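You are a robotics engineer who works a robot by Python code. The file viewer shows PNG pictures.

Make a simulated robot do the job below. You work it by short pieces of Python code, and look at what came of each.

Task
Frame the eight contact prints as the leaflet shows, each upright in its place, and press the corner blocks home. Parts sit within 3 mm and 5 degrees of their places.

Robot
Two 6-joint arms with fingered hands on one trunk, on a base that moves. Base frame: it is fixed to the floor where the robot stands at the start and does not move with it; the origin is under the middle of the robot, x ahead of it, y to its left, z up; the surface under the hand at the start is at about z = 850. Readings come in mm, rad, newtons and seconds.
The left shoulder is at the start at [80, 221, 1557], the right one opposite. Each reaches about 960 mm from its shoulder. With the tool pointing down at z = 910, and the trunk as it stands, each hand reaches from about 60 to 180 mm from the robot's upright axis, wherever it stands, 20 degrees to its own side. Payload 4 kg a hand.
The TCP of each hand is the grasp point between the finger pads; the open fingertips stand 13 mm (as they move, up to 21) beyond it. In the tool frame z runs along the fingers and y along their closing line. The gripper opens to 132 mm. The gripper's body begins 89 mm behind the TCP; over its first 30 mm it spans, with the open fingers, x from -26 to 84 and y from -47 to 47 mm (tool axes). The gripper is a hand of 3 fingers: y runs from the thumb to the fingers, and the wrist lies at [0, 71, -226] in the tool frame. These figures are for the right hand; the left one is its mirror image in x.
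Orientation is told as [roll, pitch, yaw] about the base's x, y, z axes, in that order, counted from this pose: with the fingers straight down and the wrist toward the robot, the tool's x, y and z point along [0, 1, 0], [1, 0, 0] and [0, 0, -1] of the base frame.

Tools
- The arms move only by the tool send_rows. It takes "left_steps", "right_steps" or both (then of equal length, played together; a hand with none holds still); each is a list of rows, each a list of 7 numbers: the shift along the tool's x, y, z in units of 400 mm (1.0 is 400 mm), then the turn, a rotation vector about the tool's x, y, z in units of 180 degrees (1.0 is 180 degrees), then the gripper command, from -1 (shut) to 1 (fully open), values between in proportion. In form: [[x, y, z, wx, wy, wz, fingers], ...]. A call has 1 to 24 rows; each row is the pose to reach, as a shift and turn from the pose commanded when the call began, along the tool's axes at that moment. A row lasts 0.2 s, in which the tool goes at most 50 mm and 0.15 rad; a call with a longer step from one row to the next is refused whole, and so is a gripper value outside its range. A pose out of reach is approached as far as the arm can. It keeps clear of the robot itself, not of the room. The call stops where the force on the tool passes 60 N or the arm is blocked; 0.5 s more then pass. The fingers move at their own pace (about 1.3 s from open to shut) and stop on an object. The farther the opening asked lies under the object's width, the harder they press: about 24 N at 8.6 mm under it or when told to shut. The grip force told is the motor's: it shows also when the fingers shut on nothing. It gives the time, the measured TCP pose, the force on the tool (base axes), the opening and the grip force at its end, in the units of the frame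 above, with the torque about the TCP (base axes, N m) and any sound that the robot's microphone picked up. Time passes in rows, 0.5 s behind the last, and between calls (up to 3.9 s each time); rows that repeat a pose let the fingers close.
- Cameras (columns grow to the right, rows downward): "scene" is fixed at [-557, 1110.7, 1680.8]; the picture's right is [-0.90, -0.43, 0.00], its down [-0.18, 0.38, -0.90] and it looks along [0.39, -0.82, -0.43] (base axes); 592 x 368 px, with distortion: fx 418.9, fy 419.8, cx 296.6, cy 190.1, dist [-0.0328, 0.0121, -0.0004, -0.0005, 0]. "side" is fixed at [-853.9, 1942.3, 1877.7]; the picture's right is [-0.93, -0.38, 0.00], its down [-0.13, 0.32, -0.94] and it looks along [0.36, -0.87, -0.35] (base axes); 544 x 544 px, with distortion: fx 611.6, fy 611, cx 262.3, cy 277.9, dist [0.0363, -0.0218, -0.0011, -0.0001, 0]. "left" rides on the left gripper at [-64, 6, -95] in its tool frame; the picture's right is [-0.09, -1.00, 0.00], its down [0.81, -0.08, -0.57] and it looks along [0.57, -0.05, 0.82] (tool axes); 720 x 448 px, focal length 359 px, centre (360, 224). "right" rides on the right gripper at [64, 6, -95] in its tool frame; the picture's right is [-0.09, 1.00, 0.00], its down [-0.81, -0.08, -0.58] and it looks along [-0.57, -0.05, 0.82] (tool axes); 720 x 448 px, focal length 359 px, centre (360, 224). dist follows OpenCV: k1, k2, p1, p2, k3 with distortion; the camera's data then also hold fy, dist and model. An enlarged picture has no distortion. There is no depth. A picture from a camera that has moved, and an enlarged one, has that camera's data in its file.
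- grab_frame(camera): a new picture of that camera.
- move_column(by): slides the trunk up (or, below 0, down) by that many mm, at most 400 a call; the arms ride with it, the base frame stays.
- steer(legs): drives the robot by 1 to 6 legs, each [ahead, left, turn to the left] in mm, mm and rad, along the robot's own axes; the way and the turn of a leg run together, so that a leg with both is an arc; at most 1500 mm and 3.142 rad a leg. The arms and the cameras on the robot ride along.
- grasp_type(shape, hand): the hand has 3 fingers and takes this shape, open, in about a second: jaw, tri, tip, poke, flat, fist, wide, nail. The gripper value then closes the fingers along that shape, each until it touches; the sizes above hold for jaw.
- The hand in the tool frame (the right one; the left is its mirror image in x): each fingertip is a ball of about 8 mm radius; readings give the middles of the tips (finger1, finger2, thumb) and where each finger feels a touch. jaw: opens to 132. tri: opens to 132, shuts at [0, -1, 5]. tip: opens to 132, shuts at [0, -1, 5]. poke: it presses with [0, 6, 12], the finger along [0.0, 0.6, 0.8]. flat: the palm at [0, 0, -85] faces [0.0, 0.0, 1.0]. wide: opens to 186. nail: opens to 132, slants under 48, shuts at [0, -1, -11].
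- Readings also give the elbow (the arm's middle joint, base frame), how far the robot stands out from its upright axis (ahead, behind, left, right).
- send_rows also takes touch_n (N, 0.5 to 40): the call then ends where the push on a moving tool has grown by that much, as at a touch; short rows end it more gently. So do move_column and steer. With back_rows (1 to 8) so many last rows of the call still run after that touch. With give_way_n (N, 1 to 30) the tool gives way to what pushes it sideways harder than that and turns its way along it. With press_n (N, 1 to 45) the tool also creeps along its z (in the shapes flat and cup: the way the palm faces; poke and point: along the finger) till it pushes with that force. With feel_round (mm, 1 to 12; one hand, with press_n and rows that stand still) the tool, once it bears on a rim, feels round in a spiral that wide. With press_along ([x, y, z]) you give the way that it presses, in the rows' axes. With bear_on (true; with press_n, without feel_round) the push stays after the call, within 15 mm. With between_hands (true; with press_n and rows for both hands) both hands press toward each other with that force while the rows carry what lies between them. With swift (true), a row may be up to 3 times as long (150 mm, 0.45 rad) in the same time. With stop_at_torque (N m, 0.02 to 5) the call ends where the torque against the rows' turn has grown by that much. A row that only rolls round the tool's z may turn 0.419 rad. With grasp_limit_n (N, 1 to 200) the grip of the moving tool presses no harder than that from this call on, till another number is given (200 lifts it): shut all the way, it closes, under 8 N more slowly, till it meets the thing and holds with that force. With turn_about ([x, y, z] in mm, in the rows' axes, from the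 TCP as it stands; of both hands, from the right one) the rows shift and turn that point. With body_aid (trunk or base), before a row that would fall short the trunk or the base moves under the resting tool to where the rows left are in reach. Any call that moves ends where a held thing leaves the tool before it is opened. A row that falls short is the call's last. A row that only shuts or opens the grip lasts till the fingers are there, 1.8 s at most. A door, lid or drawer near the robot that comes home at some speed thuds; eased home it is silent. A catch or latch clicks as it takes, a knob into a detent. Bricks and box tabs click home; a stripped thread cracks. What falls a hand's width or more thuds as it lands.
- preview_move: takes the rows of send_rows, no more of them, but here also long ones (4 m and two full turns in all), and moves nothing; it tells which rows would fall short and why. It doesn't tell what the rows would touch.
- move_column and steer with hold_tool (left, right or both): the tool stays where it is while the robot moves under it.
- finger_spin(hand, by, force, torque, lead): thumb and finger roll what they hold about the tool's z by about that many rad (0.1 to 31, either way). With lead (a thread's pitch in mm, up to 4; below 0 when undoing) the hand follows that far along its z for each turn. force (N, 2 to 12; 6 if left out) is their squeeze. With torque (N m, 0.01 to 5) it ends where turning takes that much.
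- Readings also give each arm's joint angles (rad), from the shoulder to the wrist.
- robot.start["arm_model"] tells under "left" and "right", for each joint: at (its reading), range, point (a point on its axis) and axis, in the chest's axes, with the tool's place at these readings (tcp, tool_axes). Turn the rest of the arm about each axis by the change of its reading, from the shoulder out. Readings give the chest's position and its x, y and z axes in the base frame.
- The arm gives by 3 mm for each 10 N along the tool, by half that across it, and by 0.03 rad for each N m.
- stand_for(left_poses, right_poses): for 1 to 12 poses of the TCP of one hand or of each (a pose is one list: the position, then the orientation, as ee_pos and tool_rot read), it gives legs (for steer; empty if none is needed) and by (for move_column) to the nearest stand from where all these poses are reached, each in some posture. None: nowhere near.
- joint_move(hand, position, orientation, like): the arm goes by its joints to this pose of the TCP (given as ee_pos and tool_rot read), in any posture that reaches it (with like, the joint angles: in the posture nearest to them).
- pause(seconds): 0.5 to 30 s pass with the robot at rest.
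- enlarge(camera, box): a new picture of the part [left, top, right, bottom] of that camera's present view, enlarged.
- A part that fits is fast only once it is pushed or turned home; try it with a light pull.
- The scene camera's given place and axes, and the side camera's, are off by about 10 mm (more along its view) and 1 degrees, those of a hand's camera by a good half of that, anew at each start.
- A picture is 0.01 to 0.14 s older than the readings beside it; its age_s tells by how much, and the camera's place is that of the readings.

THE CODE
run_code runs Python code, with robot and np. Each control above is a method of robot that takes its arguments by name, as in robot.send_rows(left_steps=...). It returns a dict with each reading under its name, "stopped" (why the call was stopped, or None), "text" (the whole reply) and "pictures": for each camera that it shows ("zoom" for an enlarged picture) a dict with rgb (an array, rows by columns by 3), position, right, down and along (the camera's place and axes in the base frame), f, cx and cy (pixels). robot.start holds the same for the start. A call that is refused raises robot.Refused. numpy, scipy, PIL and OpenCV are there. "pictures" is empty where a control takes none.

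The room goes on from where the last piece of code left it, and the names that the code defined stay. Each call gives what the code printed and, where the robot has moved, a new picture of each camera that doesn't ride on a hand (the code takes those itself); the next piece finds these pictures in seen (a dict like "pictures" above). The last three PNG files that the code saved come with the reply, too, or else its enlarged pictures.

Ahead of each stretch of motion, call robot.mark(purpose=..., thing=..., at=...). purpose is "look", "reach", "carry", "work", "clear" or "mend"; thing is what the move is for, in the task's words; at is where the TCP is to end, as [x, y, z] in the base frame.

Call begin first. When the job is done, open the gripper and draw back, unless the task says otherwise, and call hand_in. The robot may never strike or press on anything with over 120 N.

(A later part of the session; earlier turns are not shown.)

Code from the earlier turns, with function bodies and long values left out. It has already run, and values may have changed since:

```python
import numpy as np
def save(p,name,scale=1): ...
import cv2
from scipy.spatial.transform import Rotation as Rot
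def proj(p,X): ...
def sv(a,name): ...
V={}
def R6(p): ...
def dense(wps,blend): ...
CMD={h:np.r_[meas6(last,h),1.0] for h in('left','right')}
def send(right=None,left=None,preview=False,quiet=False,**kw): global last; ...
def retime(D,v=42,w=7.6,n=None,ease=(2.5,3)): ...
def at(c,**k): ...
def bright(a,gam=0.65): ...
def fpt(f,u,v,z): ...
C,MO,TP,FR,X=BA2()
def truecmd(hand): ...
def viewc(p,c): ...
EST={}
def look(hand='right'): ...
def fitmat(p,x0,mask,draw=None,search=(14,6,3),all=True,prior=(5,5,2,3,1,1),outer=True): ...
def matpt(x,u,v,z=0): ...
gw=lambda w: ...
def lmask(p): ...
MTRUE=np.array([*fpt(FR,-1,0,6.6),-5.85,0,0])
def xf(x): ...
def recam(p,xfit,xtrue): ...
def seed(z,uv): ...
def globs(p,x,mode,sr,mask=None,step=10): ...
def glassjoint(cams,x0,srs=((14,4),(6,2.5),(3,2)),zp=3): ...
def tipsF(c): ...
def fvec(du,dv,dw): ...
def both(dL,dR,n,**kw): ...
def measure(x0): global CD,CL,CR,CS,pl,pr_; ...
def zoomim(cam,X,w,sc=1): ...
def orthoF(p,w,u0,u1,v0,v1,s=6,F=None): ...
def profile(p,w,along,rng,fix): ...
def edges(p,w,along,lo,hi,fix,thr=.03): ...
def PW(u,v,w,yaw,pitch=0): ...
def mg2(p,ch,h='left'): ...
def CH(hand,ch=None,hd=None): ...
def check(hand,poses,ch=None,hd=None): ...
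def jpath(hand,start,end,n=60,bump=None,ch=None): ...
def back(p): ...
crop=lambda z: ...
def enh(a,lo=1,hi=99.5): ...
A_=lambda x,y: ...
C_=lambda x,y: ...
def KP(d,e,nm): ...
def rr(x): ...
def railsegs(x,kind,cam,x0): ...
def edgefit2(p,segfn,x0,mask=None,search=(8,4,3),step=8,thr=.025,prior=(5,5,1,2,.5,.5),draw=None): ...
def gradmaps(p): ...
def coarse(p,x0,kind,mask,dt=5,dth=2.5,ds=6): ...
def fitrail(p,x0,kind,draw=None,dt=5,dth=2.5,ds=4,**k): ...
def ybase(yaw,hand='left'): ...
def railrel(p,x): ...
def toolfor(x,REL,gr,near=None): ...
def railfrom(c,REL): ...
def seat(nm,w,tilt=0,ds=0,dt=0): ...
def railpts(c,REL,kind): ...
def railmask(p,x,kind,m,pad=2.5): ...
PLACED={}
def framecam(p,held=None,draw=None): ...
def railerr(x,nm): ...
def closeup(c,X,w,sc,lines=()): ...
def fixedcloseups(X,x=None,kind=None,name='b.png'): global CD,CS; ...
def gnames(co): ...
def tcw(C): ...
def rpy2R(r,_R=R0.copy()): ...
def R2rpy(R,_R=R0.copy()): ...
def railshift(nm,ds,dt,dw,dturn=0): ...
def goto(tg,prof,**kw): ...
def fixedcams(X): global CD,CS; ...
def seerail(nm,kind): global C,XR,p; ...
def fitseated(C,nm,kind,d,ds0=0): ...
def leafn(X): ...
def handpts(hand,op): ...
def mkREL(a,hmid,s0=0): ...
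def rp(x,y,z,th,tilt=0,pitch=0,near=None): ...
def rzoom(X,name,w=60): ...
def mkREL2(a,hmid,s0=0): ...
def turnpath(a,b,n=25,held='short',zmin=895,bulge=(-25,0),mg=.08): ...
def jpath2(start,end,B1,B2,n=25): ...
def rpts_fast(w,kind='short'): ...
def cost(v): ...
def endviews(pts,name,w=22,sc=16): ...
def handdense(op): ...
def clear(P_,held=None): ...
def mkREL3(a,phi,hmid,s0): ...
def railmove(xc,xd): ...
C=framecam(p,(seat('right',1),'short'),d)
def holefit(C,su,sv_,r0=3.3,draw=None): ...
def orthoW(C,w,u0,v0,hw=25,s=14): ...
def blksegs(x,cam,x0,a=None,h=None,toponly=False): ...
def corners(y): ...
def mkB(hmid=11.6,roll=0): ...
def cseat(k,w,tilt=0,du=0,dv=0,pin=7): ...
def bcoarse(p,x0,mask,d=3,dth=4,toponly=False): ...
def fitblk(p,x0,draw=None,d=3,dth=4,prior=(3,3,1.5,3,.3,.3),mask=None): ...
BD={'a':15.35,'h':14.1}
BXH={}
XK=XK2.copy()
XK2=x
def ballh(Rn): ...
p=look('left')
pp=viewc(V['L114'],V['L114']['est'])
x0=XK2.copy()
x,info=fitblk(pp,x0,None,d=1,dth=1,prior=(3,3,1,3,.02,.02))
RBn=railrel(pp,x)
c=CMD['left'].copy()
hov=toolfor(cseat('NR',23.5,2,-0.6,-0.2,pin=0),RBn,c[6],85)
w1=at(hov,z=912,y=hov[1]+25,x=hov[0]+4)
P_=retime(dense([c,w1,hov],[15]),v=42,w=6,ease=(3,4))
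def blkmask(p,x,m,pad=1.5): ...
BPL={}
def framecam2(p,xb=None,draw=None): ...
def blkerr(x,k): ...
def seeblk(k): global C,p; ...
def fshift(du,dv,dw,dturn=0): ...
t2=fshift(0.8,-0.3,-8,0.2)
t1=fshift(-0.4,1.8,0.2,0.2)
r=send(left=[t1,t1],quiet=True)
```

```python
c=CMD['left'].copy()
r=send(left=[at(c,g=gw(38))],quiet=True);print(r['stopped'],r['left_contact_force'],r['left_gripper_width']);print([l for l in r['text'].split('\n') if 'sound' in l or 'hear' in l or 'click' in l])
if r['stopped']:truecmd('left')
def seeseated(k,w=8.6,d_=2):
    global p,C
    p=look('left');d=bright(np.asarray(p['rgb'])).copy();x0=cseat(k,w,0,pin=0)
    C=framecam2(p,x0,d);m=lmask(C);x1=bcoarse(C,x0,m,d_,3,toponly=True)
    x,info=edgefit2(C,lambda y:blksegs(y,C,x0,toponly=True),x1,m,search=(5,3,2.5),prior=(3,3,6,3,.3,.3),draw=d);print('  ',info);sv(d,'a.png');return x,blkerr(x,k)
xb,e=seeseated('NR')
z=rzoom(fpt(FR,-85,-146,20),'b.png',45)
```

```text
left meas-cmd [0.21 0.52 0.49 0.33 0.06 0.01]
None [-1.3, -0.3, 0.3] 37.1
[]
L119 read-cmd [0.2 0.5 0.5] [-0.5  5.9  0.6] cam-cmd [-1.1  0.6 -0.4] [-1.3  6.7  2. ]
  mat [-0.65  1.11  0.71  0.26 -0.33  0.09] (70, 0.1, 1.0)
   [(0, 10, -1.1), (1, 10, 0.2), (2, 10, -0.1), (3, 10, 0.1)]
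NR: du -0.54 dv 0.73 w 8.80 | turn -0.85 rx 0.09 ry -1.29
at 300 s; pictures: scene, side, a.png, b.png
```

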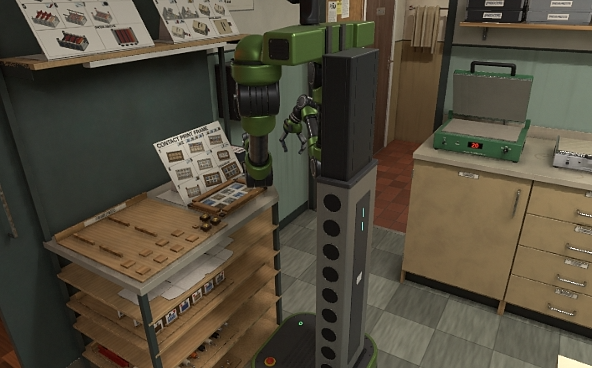

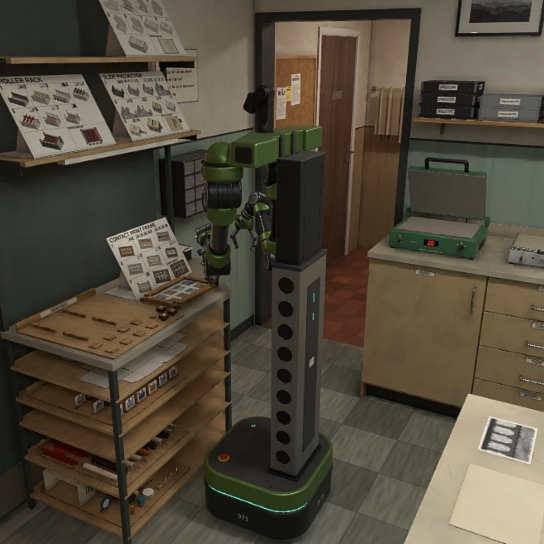

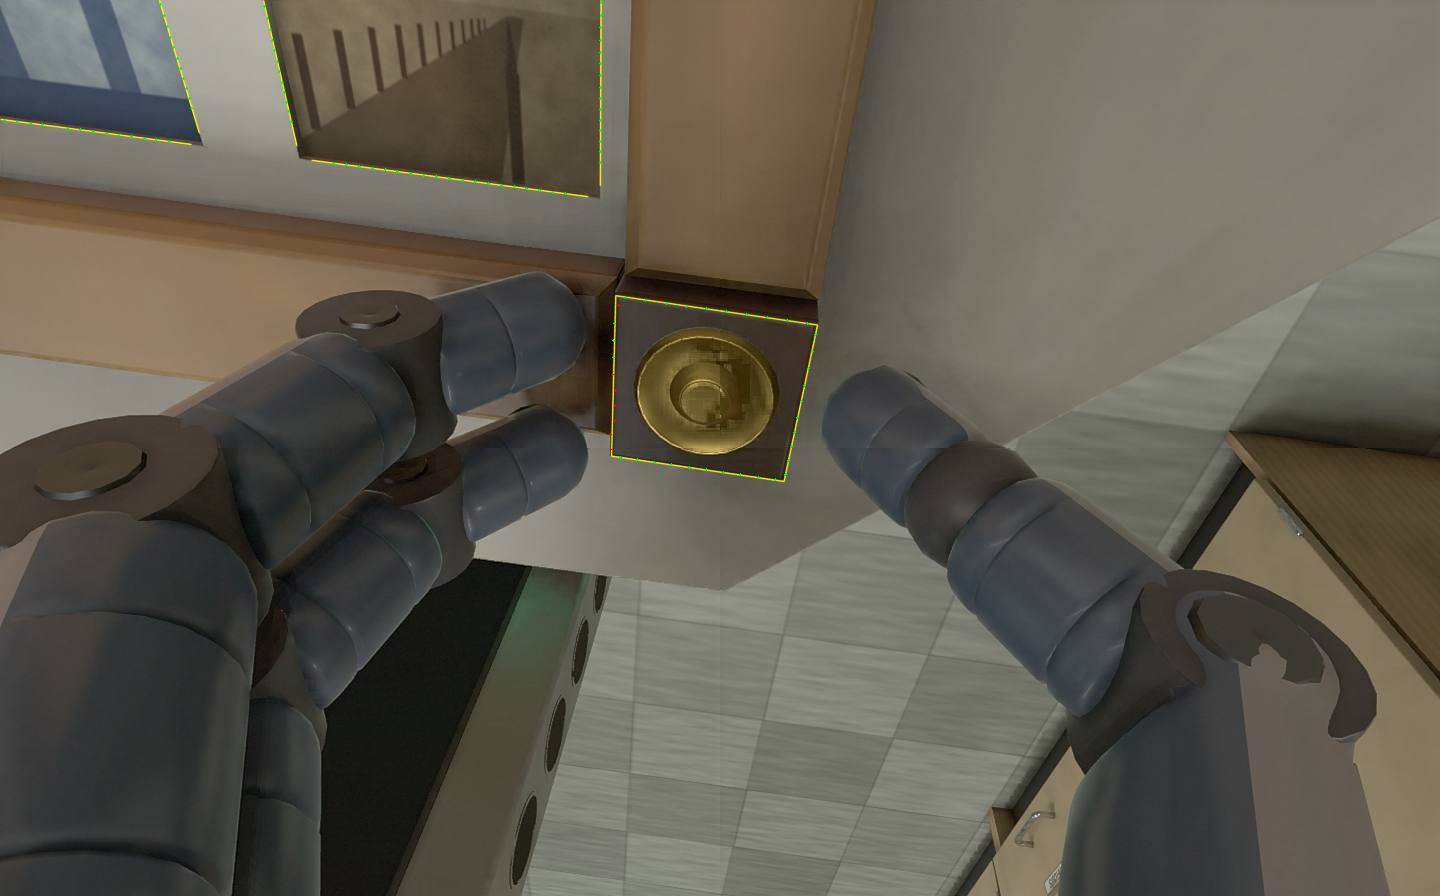

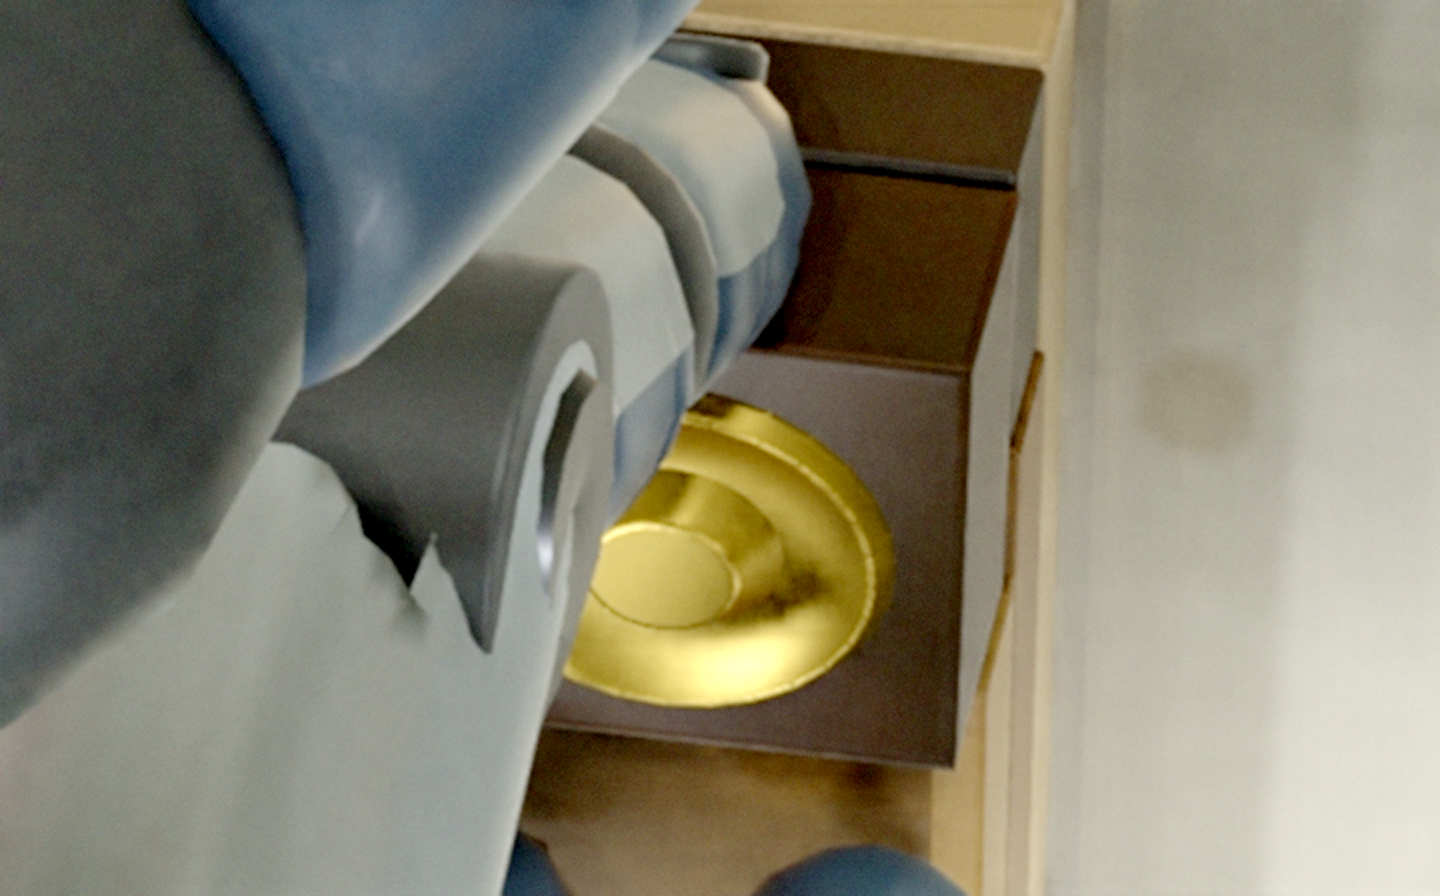

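```python
def sounds(r):return [l for l in r['text'].split('\n') if not l.startswith(('left','right','time','trunk','robot x','stands','chest'))]
c=CMD['left'].copy()
off=tcw(C)[:3]-c[:3];print(off)
top=np.r_[fpt(FR,-84.75-0.3,-145.8+.3,43.5)-off*.6,0,0,FR['th']+90,gw(4)]
up=at(c,z=top[2]+0.5)
robot.mark(purpose='work',thing='corner block',at=[float(v) for v in top[:3]-[0,0,5]])
r=send(left=[up,at((up+top)/2,g=gw(36)),at(top,g=gw(20)),top],quiet=True);print(r['stopped'],r['left_contact_force'],r['left_gripper_width'],r['left_fingertips'])
if r['stopped']:truecmd('left')
z=rzoom(fpt(FR,-85,-146,20),'a.png',45)
r=send(left=[top]*7,press_n=20,quiet=True);print(r['stopped'],r['left_contact_force'],r['left_wrist_torque'],r['left_gripper_width'],r['left_fingertips'],r['left_ee_pos'],sounds(r))
truecmd('left')
z=rzoom(fpt(FR,-85,-146,20),'b.png',45)
p=look('left');save(p,'c.png')
```

```text
[-0.43167794 -0.31241477 -1.61915647]
left meas-cmd [ 1.04 -1.94  1.03  0.17  0.    0.03]
None [-0.6, -0.1, 0.0] 4.3 [[-12.1, 10.8, 5.1], [12.3, 10.0, 5.4], [0.0, -11.1, 3.7]]
left meas-cmd [ 0.74 -3.94 -5.27  0.06  0.34  0.03]
None [-2.1, 3.4, 19.8] [0.03, 0.05, -0.02] 4.0 [[-11.6, 11.0, 4.7], [11.8, 11.0, 4.9], [-0.5, -10.4, 4.5]] [369.4, -418.0, 901.1] ['heard: snap']
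truecmd [ 369.67 -415.53  890.2    -0.01    0.     84.26] was [ 368.66 -414.06  906.37    0.      0.     84.25] rms 0.25
L120 read-cmd [-0.3 -2.5 10.9] [-5.8  1.7  0.5] cam-cmd [-0.9 -1.3 10.5] [-6.2  2.3  2.5]
at 304 s; pictures: scene, side, a.png, b.png, c.png
```

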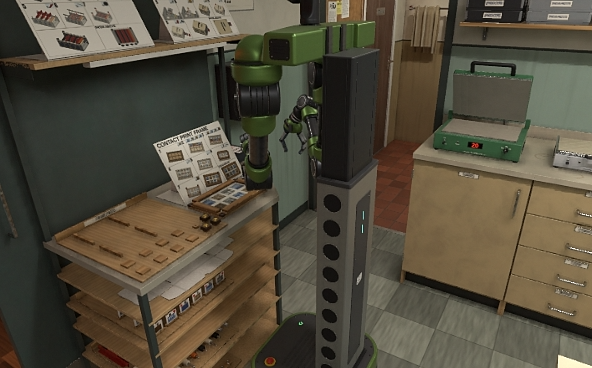

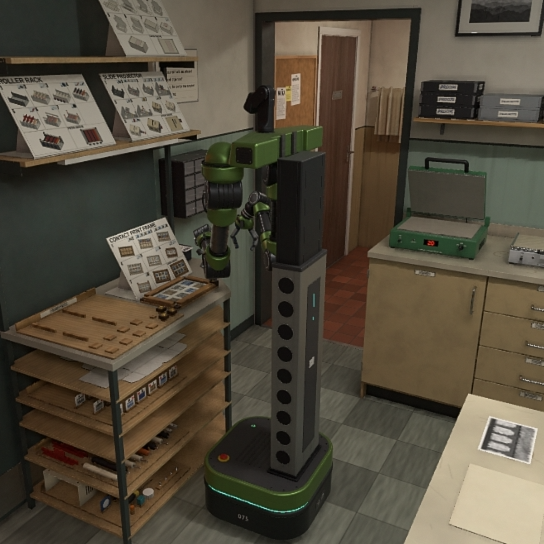

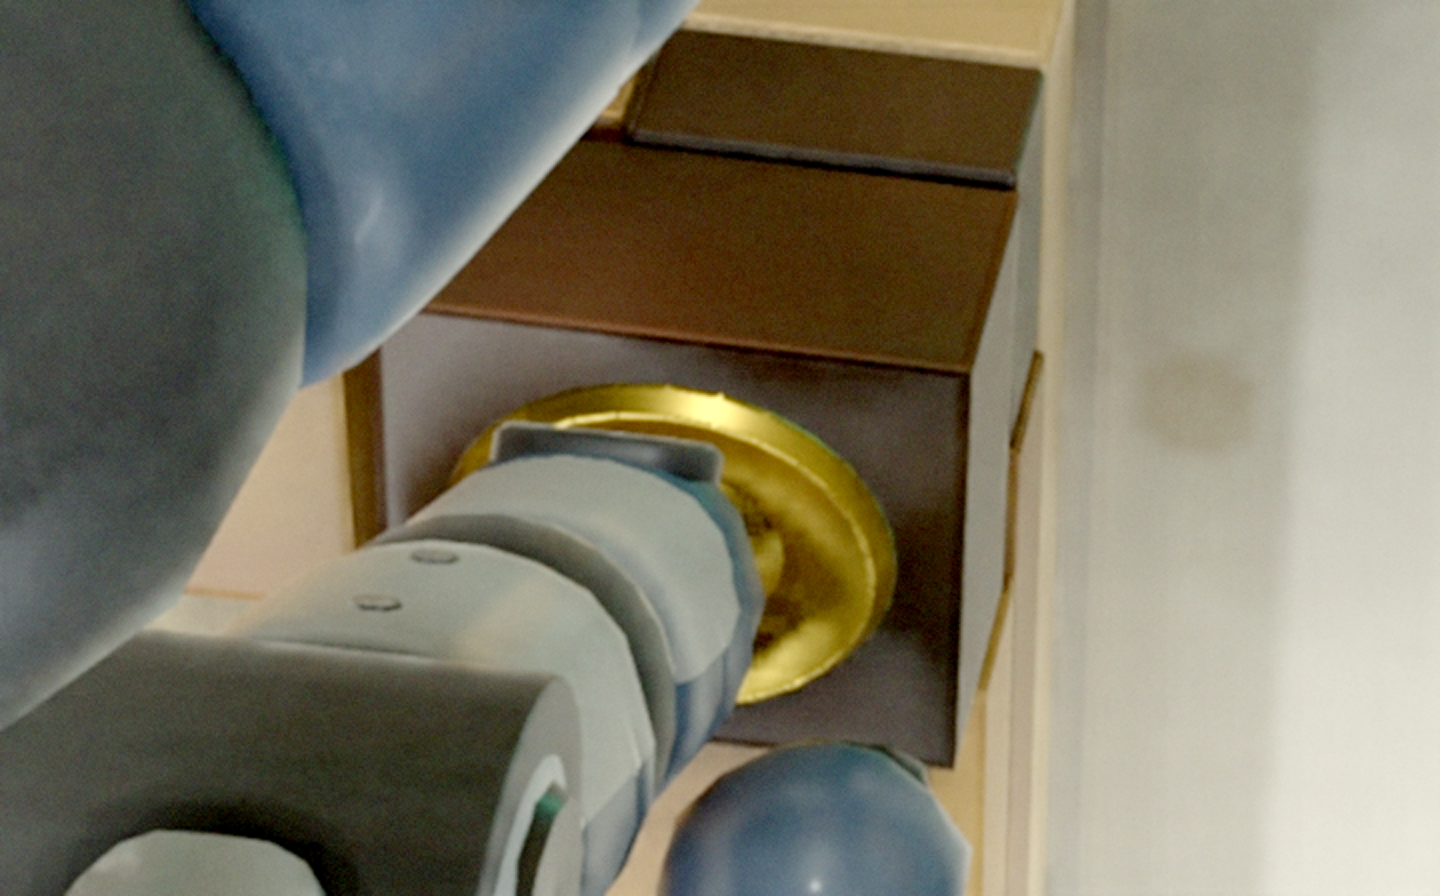

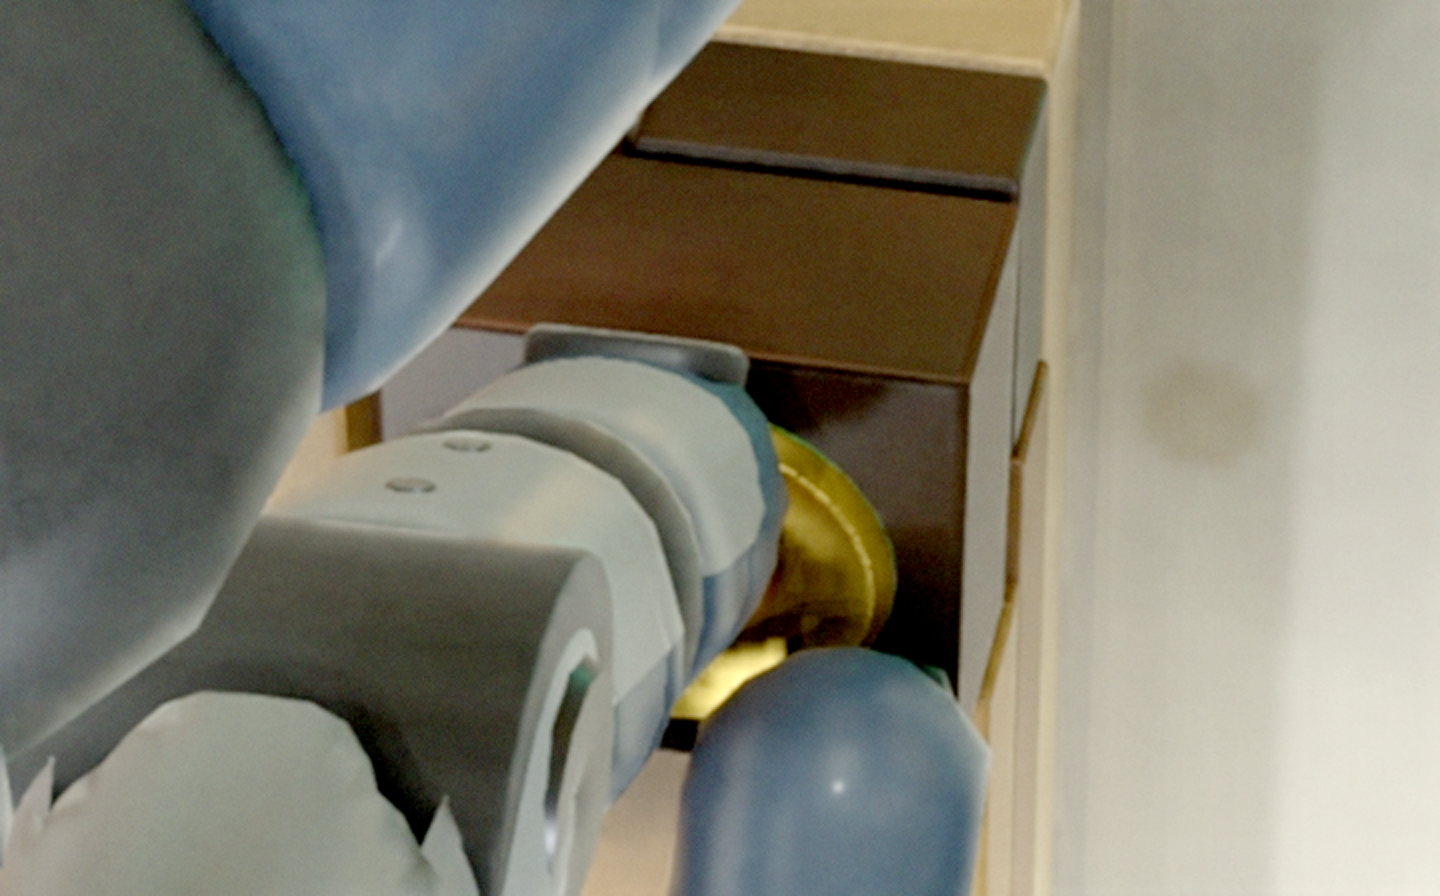

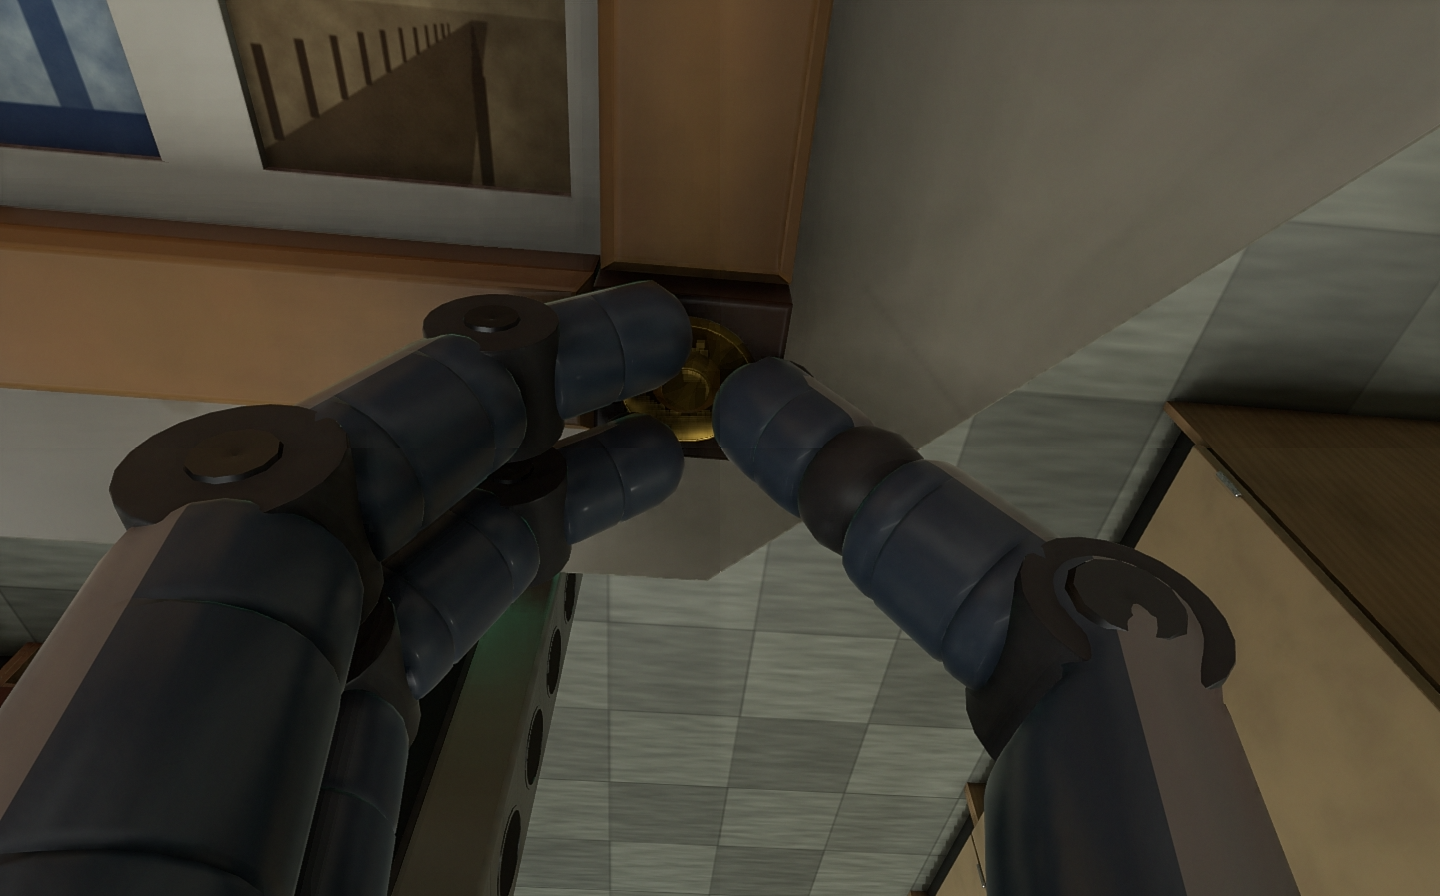

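```python
BPL['NR']=cseat('NR',8.6,0,pin=0)
def toblock(k,RB,via=None,zt=911):
    global p,XK
    c=CMD['left'].copy();gb=toolfor(BXH[k],RB,gw(38),85);hv=at(gb,z=901.5);hv[:2]-=[-0.8,1.1]
    w1=at(c,z=zt);dirn=(hv-c)[:2]/np.linalg.norm((hv-c)[:2])
    w2=at(hv,z=zt);w2[:2]-=dirn*35
    P_=retime(dense([c,w1]+(via or [])+[w2,hv],[5]+[40]*len(via or [])+[18]),v=42,w=6,ease=(3.5,4));cl=clear(P_);print(len(P_),cl);print(check('left',P_))
    assert min(a for a,b in cl)>10
    robot.mark(purpose='reach',thing='corner block',at=[float(v) for v in gb[:3]])
    r=send(left=list(P_),quiet=True);print(r['stopped'],r['left_contact_force'],r['left_gripper_width'],sounds(r))
    if r['stopped']:truecmd('left');return
    p=look('left');d=bright(np.asarray(p['rgb'])).copy();x0=BXH[k].copy();x0[4:]=0;x0[2]=869.3
    XK,info=fitblk(p,x0,d,d=3,dth=2,prior=(3,3,1,3,.02,.02));print(np.round(XK,2),info);railrel(p,XK);sv(d,'a.png')
def downblock(RB,side=1.0,dz=0):
    global p,XK
    gb=toolfor(XK,RB,gw(38),85);c=CMD['left'].copy();off=EST['left'][:3]-c[:3]
    tg=gb.copy();tg[:3]-=off*[.5,.7,0];tg[:3]+=xf(XK)[0]@[0,side,dz];t0=at(tg,z=c[2]-2)
    r=send(left=[t0]+[t0+(tg-t0)*s_ for s_ in(.25,.58,.85,1)],touch_n=4,quiet=True);print(r['stopped'],r['left_contact_force'],r['left_gripper_width'])
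    if r['stopped']:truecmd('left')
    p=look('left');d=bright(np.asarray(p['rgb'])).copy()
    XK,info=fitblk(p,XK,d,d=2,dth=1,prior=(3,3,1,3,.02,.02));print(np.round(XK,2),info);Rn=railrel(p,XK);print('ball h',ballh(Rn));sv(d,'a.png')
    fixedcloseups(XK[:3]+[0,4,11]);return Rn
for k in BXH:BXH[k][4:]=0
RB=mkB(11.3,0)
toblock('NL',RB)
z=rzoom(fpt(FR,-85,-146,20),'b.png',45)
```

```text
15 [(165, 881), (173, 896), (175, 896), (177, 896), (180, 896), (182, 896), (185, 896), (187, 896), (190, 896), (192, 896), (197, 896), (207, 896), (215, 892), (220, 888), (222, 886)]
0.64/1.33 0.62/1.38 0.64/1.47 0.65/1.58 0.6/1.68 0.55/1.77 0.5/1.85 0.45/1.91 0.39/1.96 0.33/2.0 0.27/2.03 0.21/2.05 0.17/2.04 0.15/2.03 0.14/2.03
left meas-cmd [-0.39 -0.62  0.    0.    0.   -0.1 ]
None [-0.4, 0.3, -0.9] 37.1 []
L121 read-cmd [-0.4 -0.6  0. ] [ 0.   0.  -1.7] cam-cmd [-1.4  1.2  0.6] [-2.3  1.6 -0.1]
[381.49   6.37 869.5   -5.    -0.    -0.  ] [(0, 10, 0.2), (1, 5, 1.5), (2, 10, 0.1), (3, 10, 1.7), (4, 9, -0.6), (5, 10, -0.1), (6, 9, 0.4)]
tips in rail frame [[12.0, 25.9, 27.2], [-12.0, 25.9, 27.7], [0.4, -28.6, 28.3]] rail in tool [ 0.18  0.21 32.28] s axis [-1.     -0.0003 -0.0007] t axis [-0.0003  1.     -0.0011]
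at 308 s; pictures: scene, side, a.png, b.png
```

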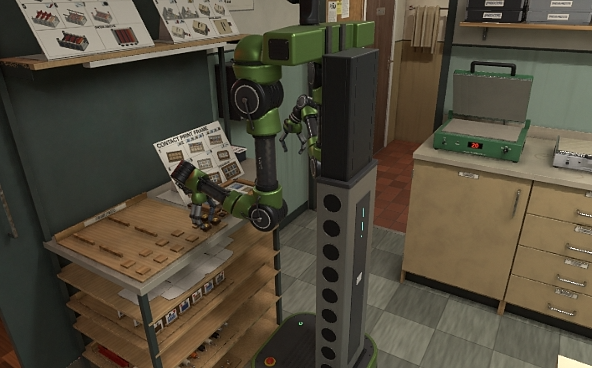

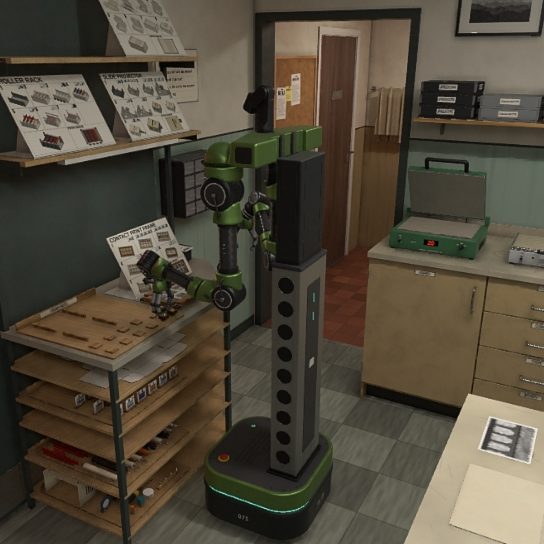

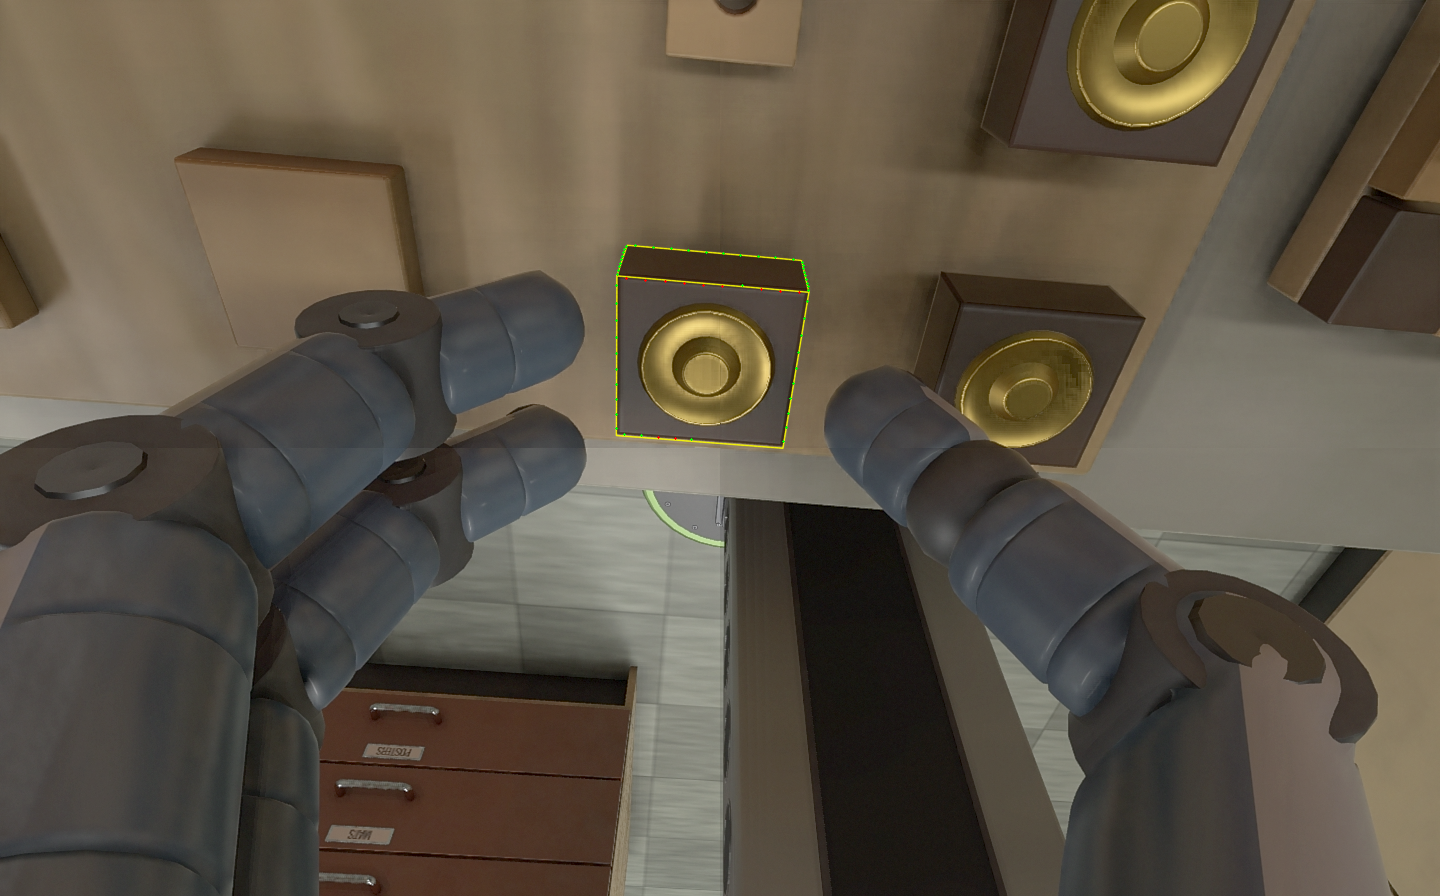

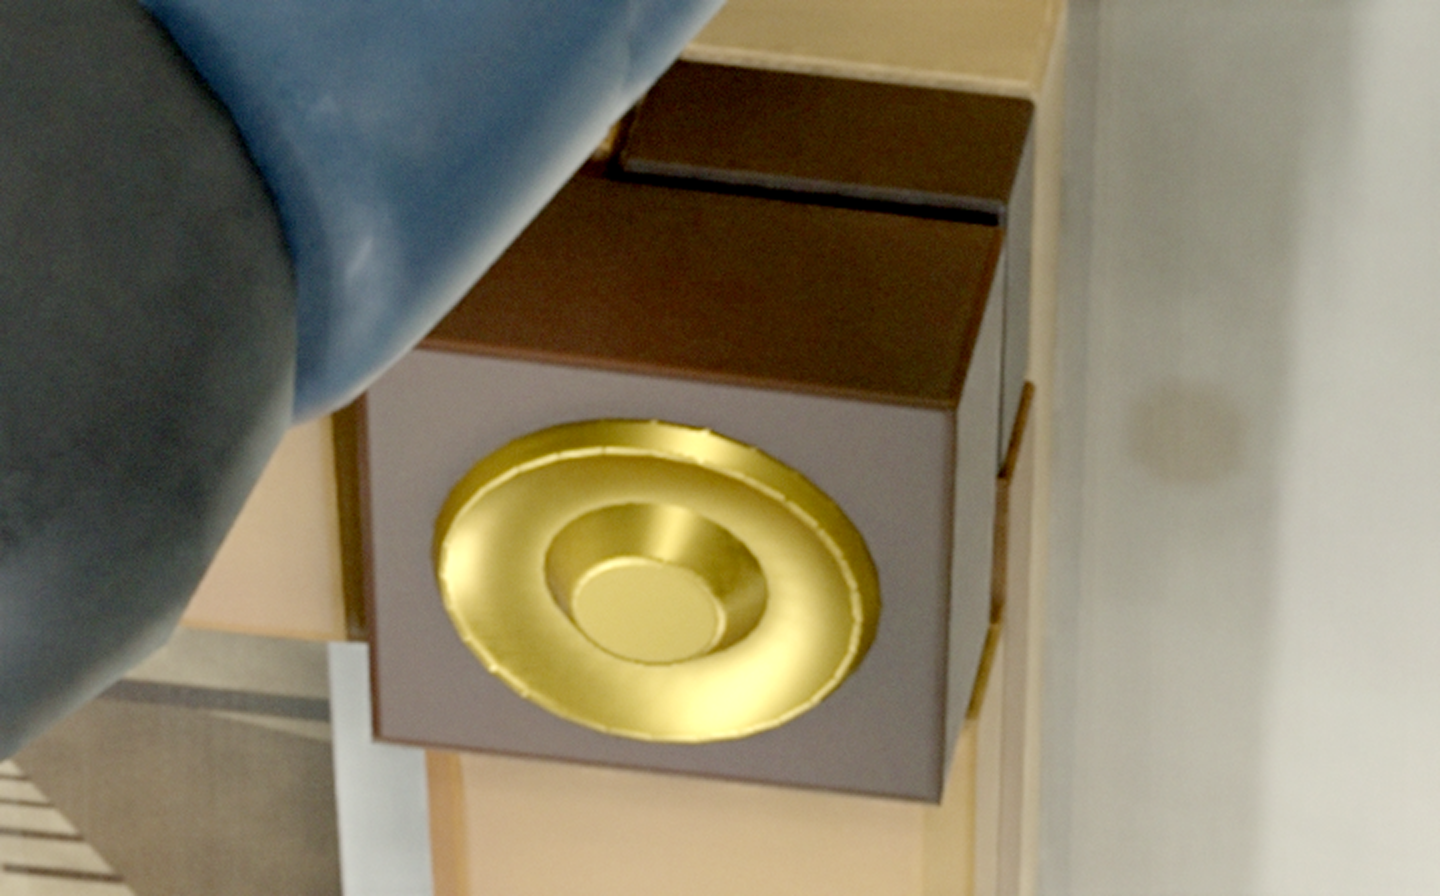

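```python
RB=mkB(11.0,0)
Rn=downblock(RB,1.0,-0.2)
```

```text
left meas-cmd [ 1.21 -0.69  1.8   0.   -0.   -0.03]
None [-0.5, 0.0, 0.3] 37.1
L122 read-cmd [ 1.2 -0.7  1.8] [ 0.   0.1 -0.5] cam-cmd [-1.7  0.3  0.8] [0.1 2.3 0.5]
[381.78   6.47 869.38  -4.95   0.    -0.01] [(0, 5, -0.3), (1, 10, 1.6), (2, 10, -0.0), (3, 10, 2.1), (4, 7, -0.9), (5, 10, 0.2), (6, 9, 0.6)]
tips in rail frame [[11.8, 26.7, 11.4], [-12.2, 26.7, 11.8], [0.1, -27.8, 12.4]] rail in tool [-0.07 -0.63 16.41] s axis [-1.      0.0008 -0.0011] t axis [ 0.0008  1.     -0.    ]
ball h [11.6, 11.6, 12.6]
at 309 s; pictures: scene, side, a.png, b.png
```

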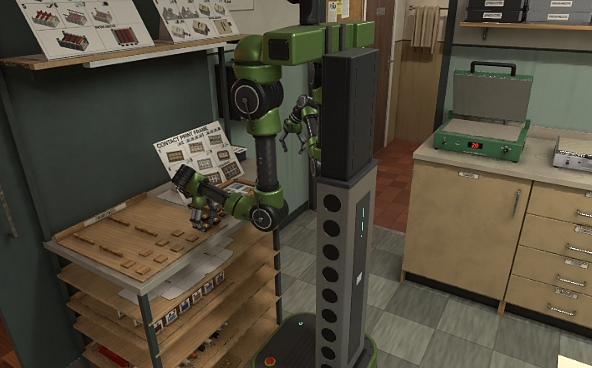

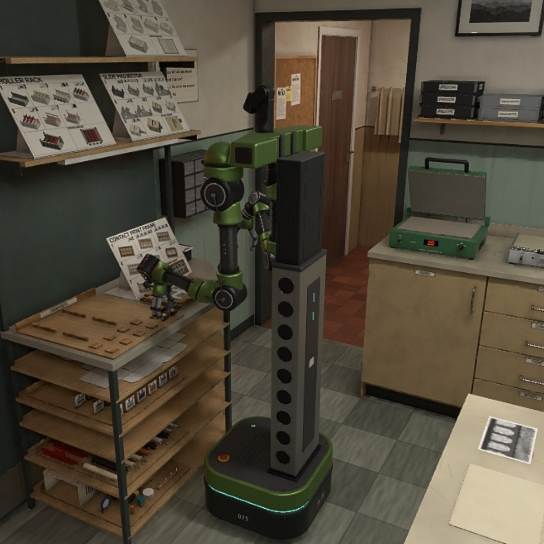

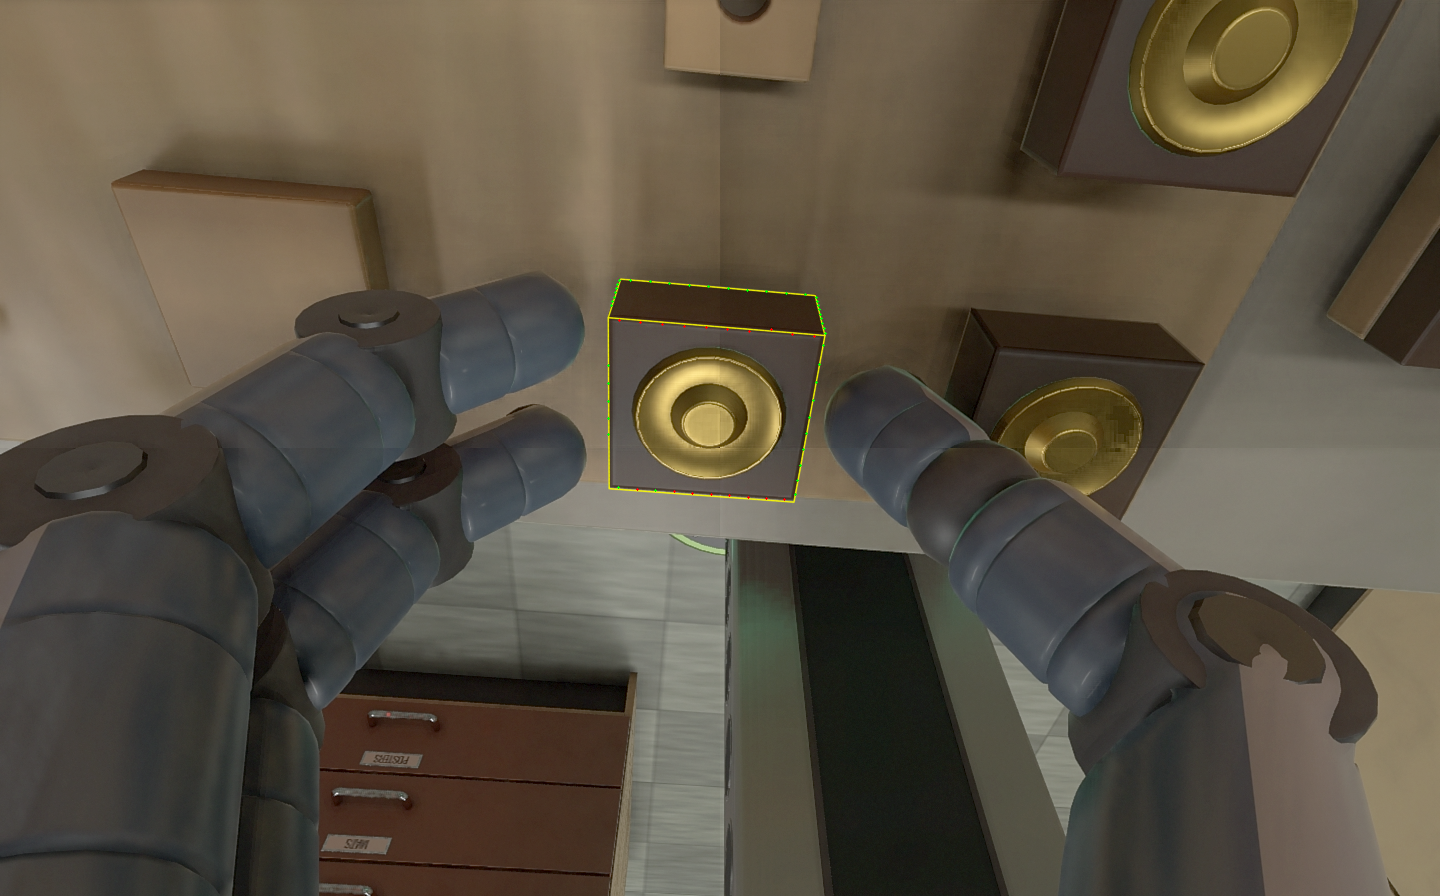

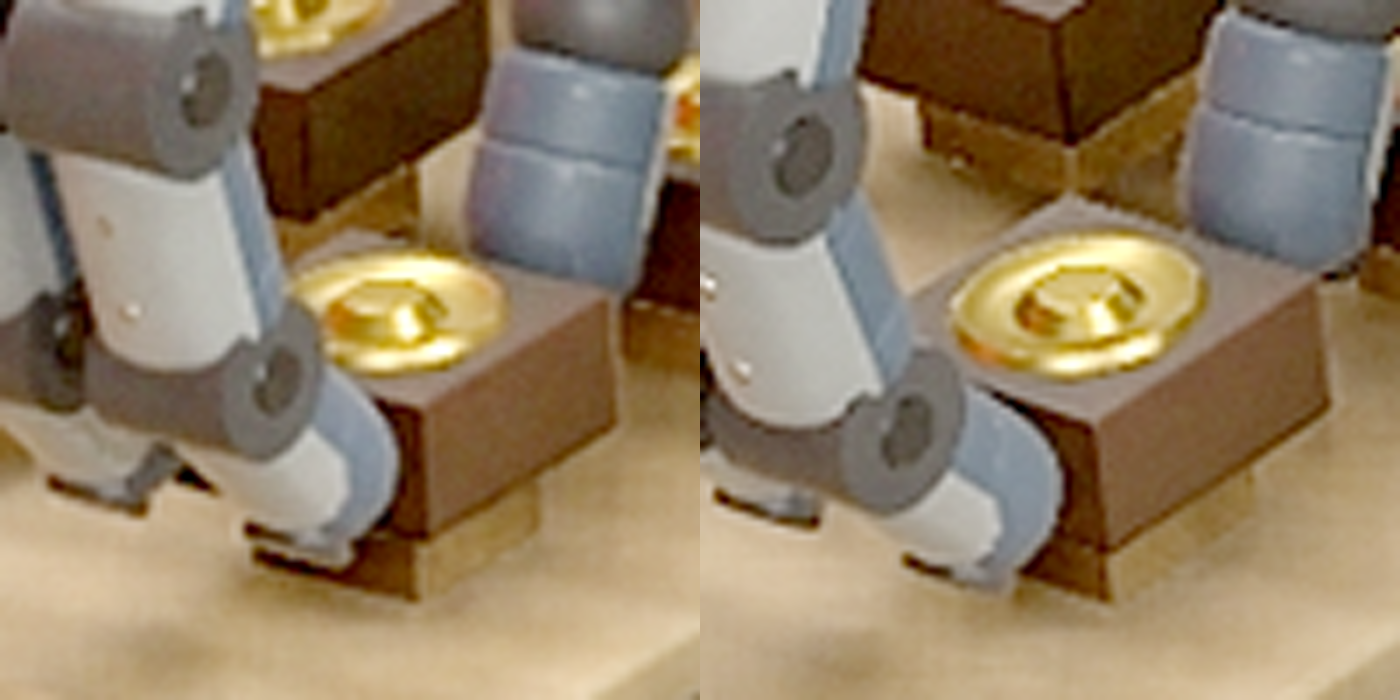

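```python
def closeblock(dy,dz):
    global p,XK,RBn
    c=CMD['left'].copy();c2=c.copy();c2[:3]+=R6(c)@[0,dy,0]+[0,0,dz]
    r=send(left=[at(c2,g=gw(37)),at(c2,g=gw(33)),at(c2,g=gw(15))],grasp_limit_n=11,quiet=True);print(r['stopped'],r['left_contact_force'],r['left_gripper_width'],r['left_grip_force'])
    if r['stopped']:truecmd('left')
    p=look('left');d=bright(np.asarray(p['rgb'])).copy()
    XK,info=fitblk(p,XK,d,d=2,dth=1,prior=(3,3,1,3,.02,.02));print(np.round(XK,2),info);RBn=railrel(p,XK);h=ballh(RBn);print('ball h',h);sv(d,'c.png')
    return r['stopped'] is None and r['left_grip_force']>8 and max(h)<13.0
def carryblock(k,du=0,dv=0,via=None,zt=915,w=23,tilt=2):
    c=CMD['left'].copy();hov=toolfor(cseat(k,w,tilt,du,dv,pin=0),RBn,c[6],85);print(np.round(hov,1))
    dirn=(hov-c)[:2]/np.linalg.norm((hov-c)[:2]);w1=at(c,z=zt);w2=at(hov,z=zt-2);w2[:2]-=dirn*20
    P_=retime(dense([c,w1]+(via or [])+[w2,hov],[6]+[40]*len(via or [])+[12]),v=38,w=6,ease=(4.5,4));cl=clear(P_);print(len(P_),cl);print(check('left',P_))
    assert min(a for a,b in cl)>10
    robot.mark(purpose='carry',thing='corner block',at=[float(v) for v in hov[:3]-[0,0,6]])
    r=send(left=list(P_),quiet=True);print(r['stopped'],r['left_contact_force'],r['left_gripper_width'],r['left_grip_force'],sounds(r))
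    if r['stopped']:truecmd('left')
if closeblock(-0.4,-1.0):
    carryblock('NL',0,0)
    xb,e=seeblk('NL');fixedcloseups(fpt(FR,-85,150,20))
```

```text
left meas-cmd [ 0.24 -0.69  1.9   0.   -0.   -0.03]
None [0.9, 0.1, 0.3] 29.0 11.0
L123 read-cmd [ 0.2 -0.7  1.9] [ 0.   0.1 -0.5] cam-cmd [-1.4  0.3 -0.7] [-0.4  1.5  0.5]
[380.49   6.68 868.75  -5.06  -0.    -0.01] [(1, 9, 0.2), (2, 3, -0.2), (3, 8, 2.2), (5, 10, -0.6), (6, 9, 0.1)]
tips in rail frame [[12.6, 22.1, 10.8], [-11.1, 21.2, 10.2], [1.0, -22.1, 12.2]] rail in tool [ 0.94 -0.13 15.38] s axis [-1.     -0.0011 -0.0008] t axis [-0.0011  1.     -0.0002]
ball h [10.6, 10.6, 11.6]
[ 398.9 -123.9  900.3    0.     2.    84.3   -0.8]
9 [(217, 872), (222, 884), (226, 900), (210, 899), (193, 898), (183, 898), (176, 893), (170, 887), (169, 884)]
0.17/2.0 0.15/2.03 0.12/2.07 0.17/2.05 0.23/2.02 0.28/1.99 0.33/1.95 0.36/1.92 0.37/1.91
left meas-cmd [-1.1  -0.33  0.33  0.18 -0.07  0.31]
None [0.0, -0.4, -0.1] 29.0 11.2 []
L124 read-cmd [-1.1 -0.3  0.3] [1.4 3.  5.3] cam-cmd [-1.3  0.7 -0.5] [3.3 3.5 4.6]
  mat [-0.95  0.59  0.41  0.14  0.1  -0.25] (73, 0.06, 1.0)
NL: du 0.28 dv -0.16 w 22.62 | turn 0.12 rx -1.99 ry 0.43
at 314 s; pictures: scene, side, c.png, a.png, b.png
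```

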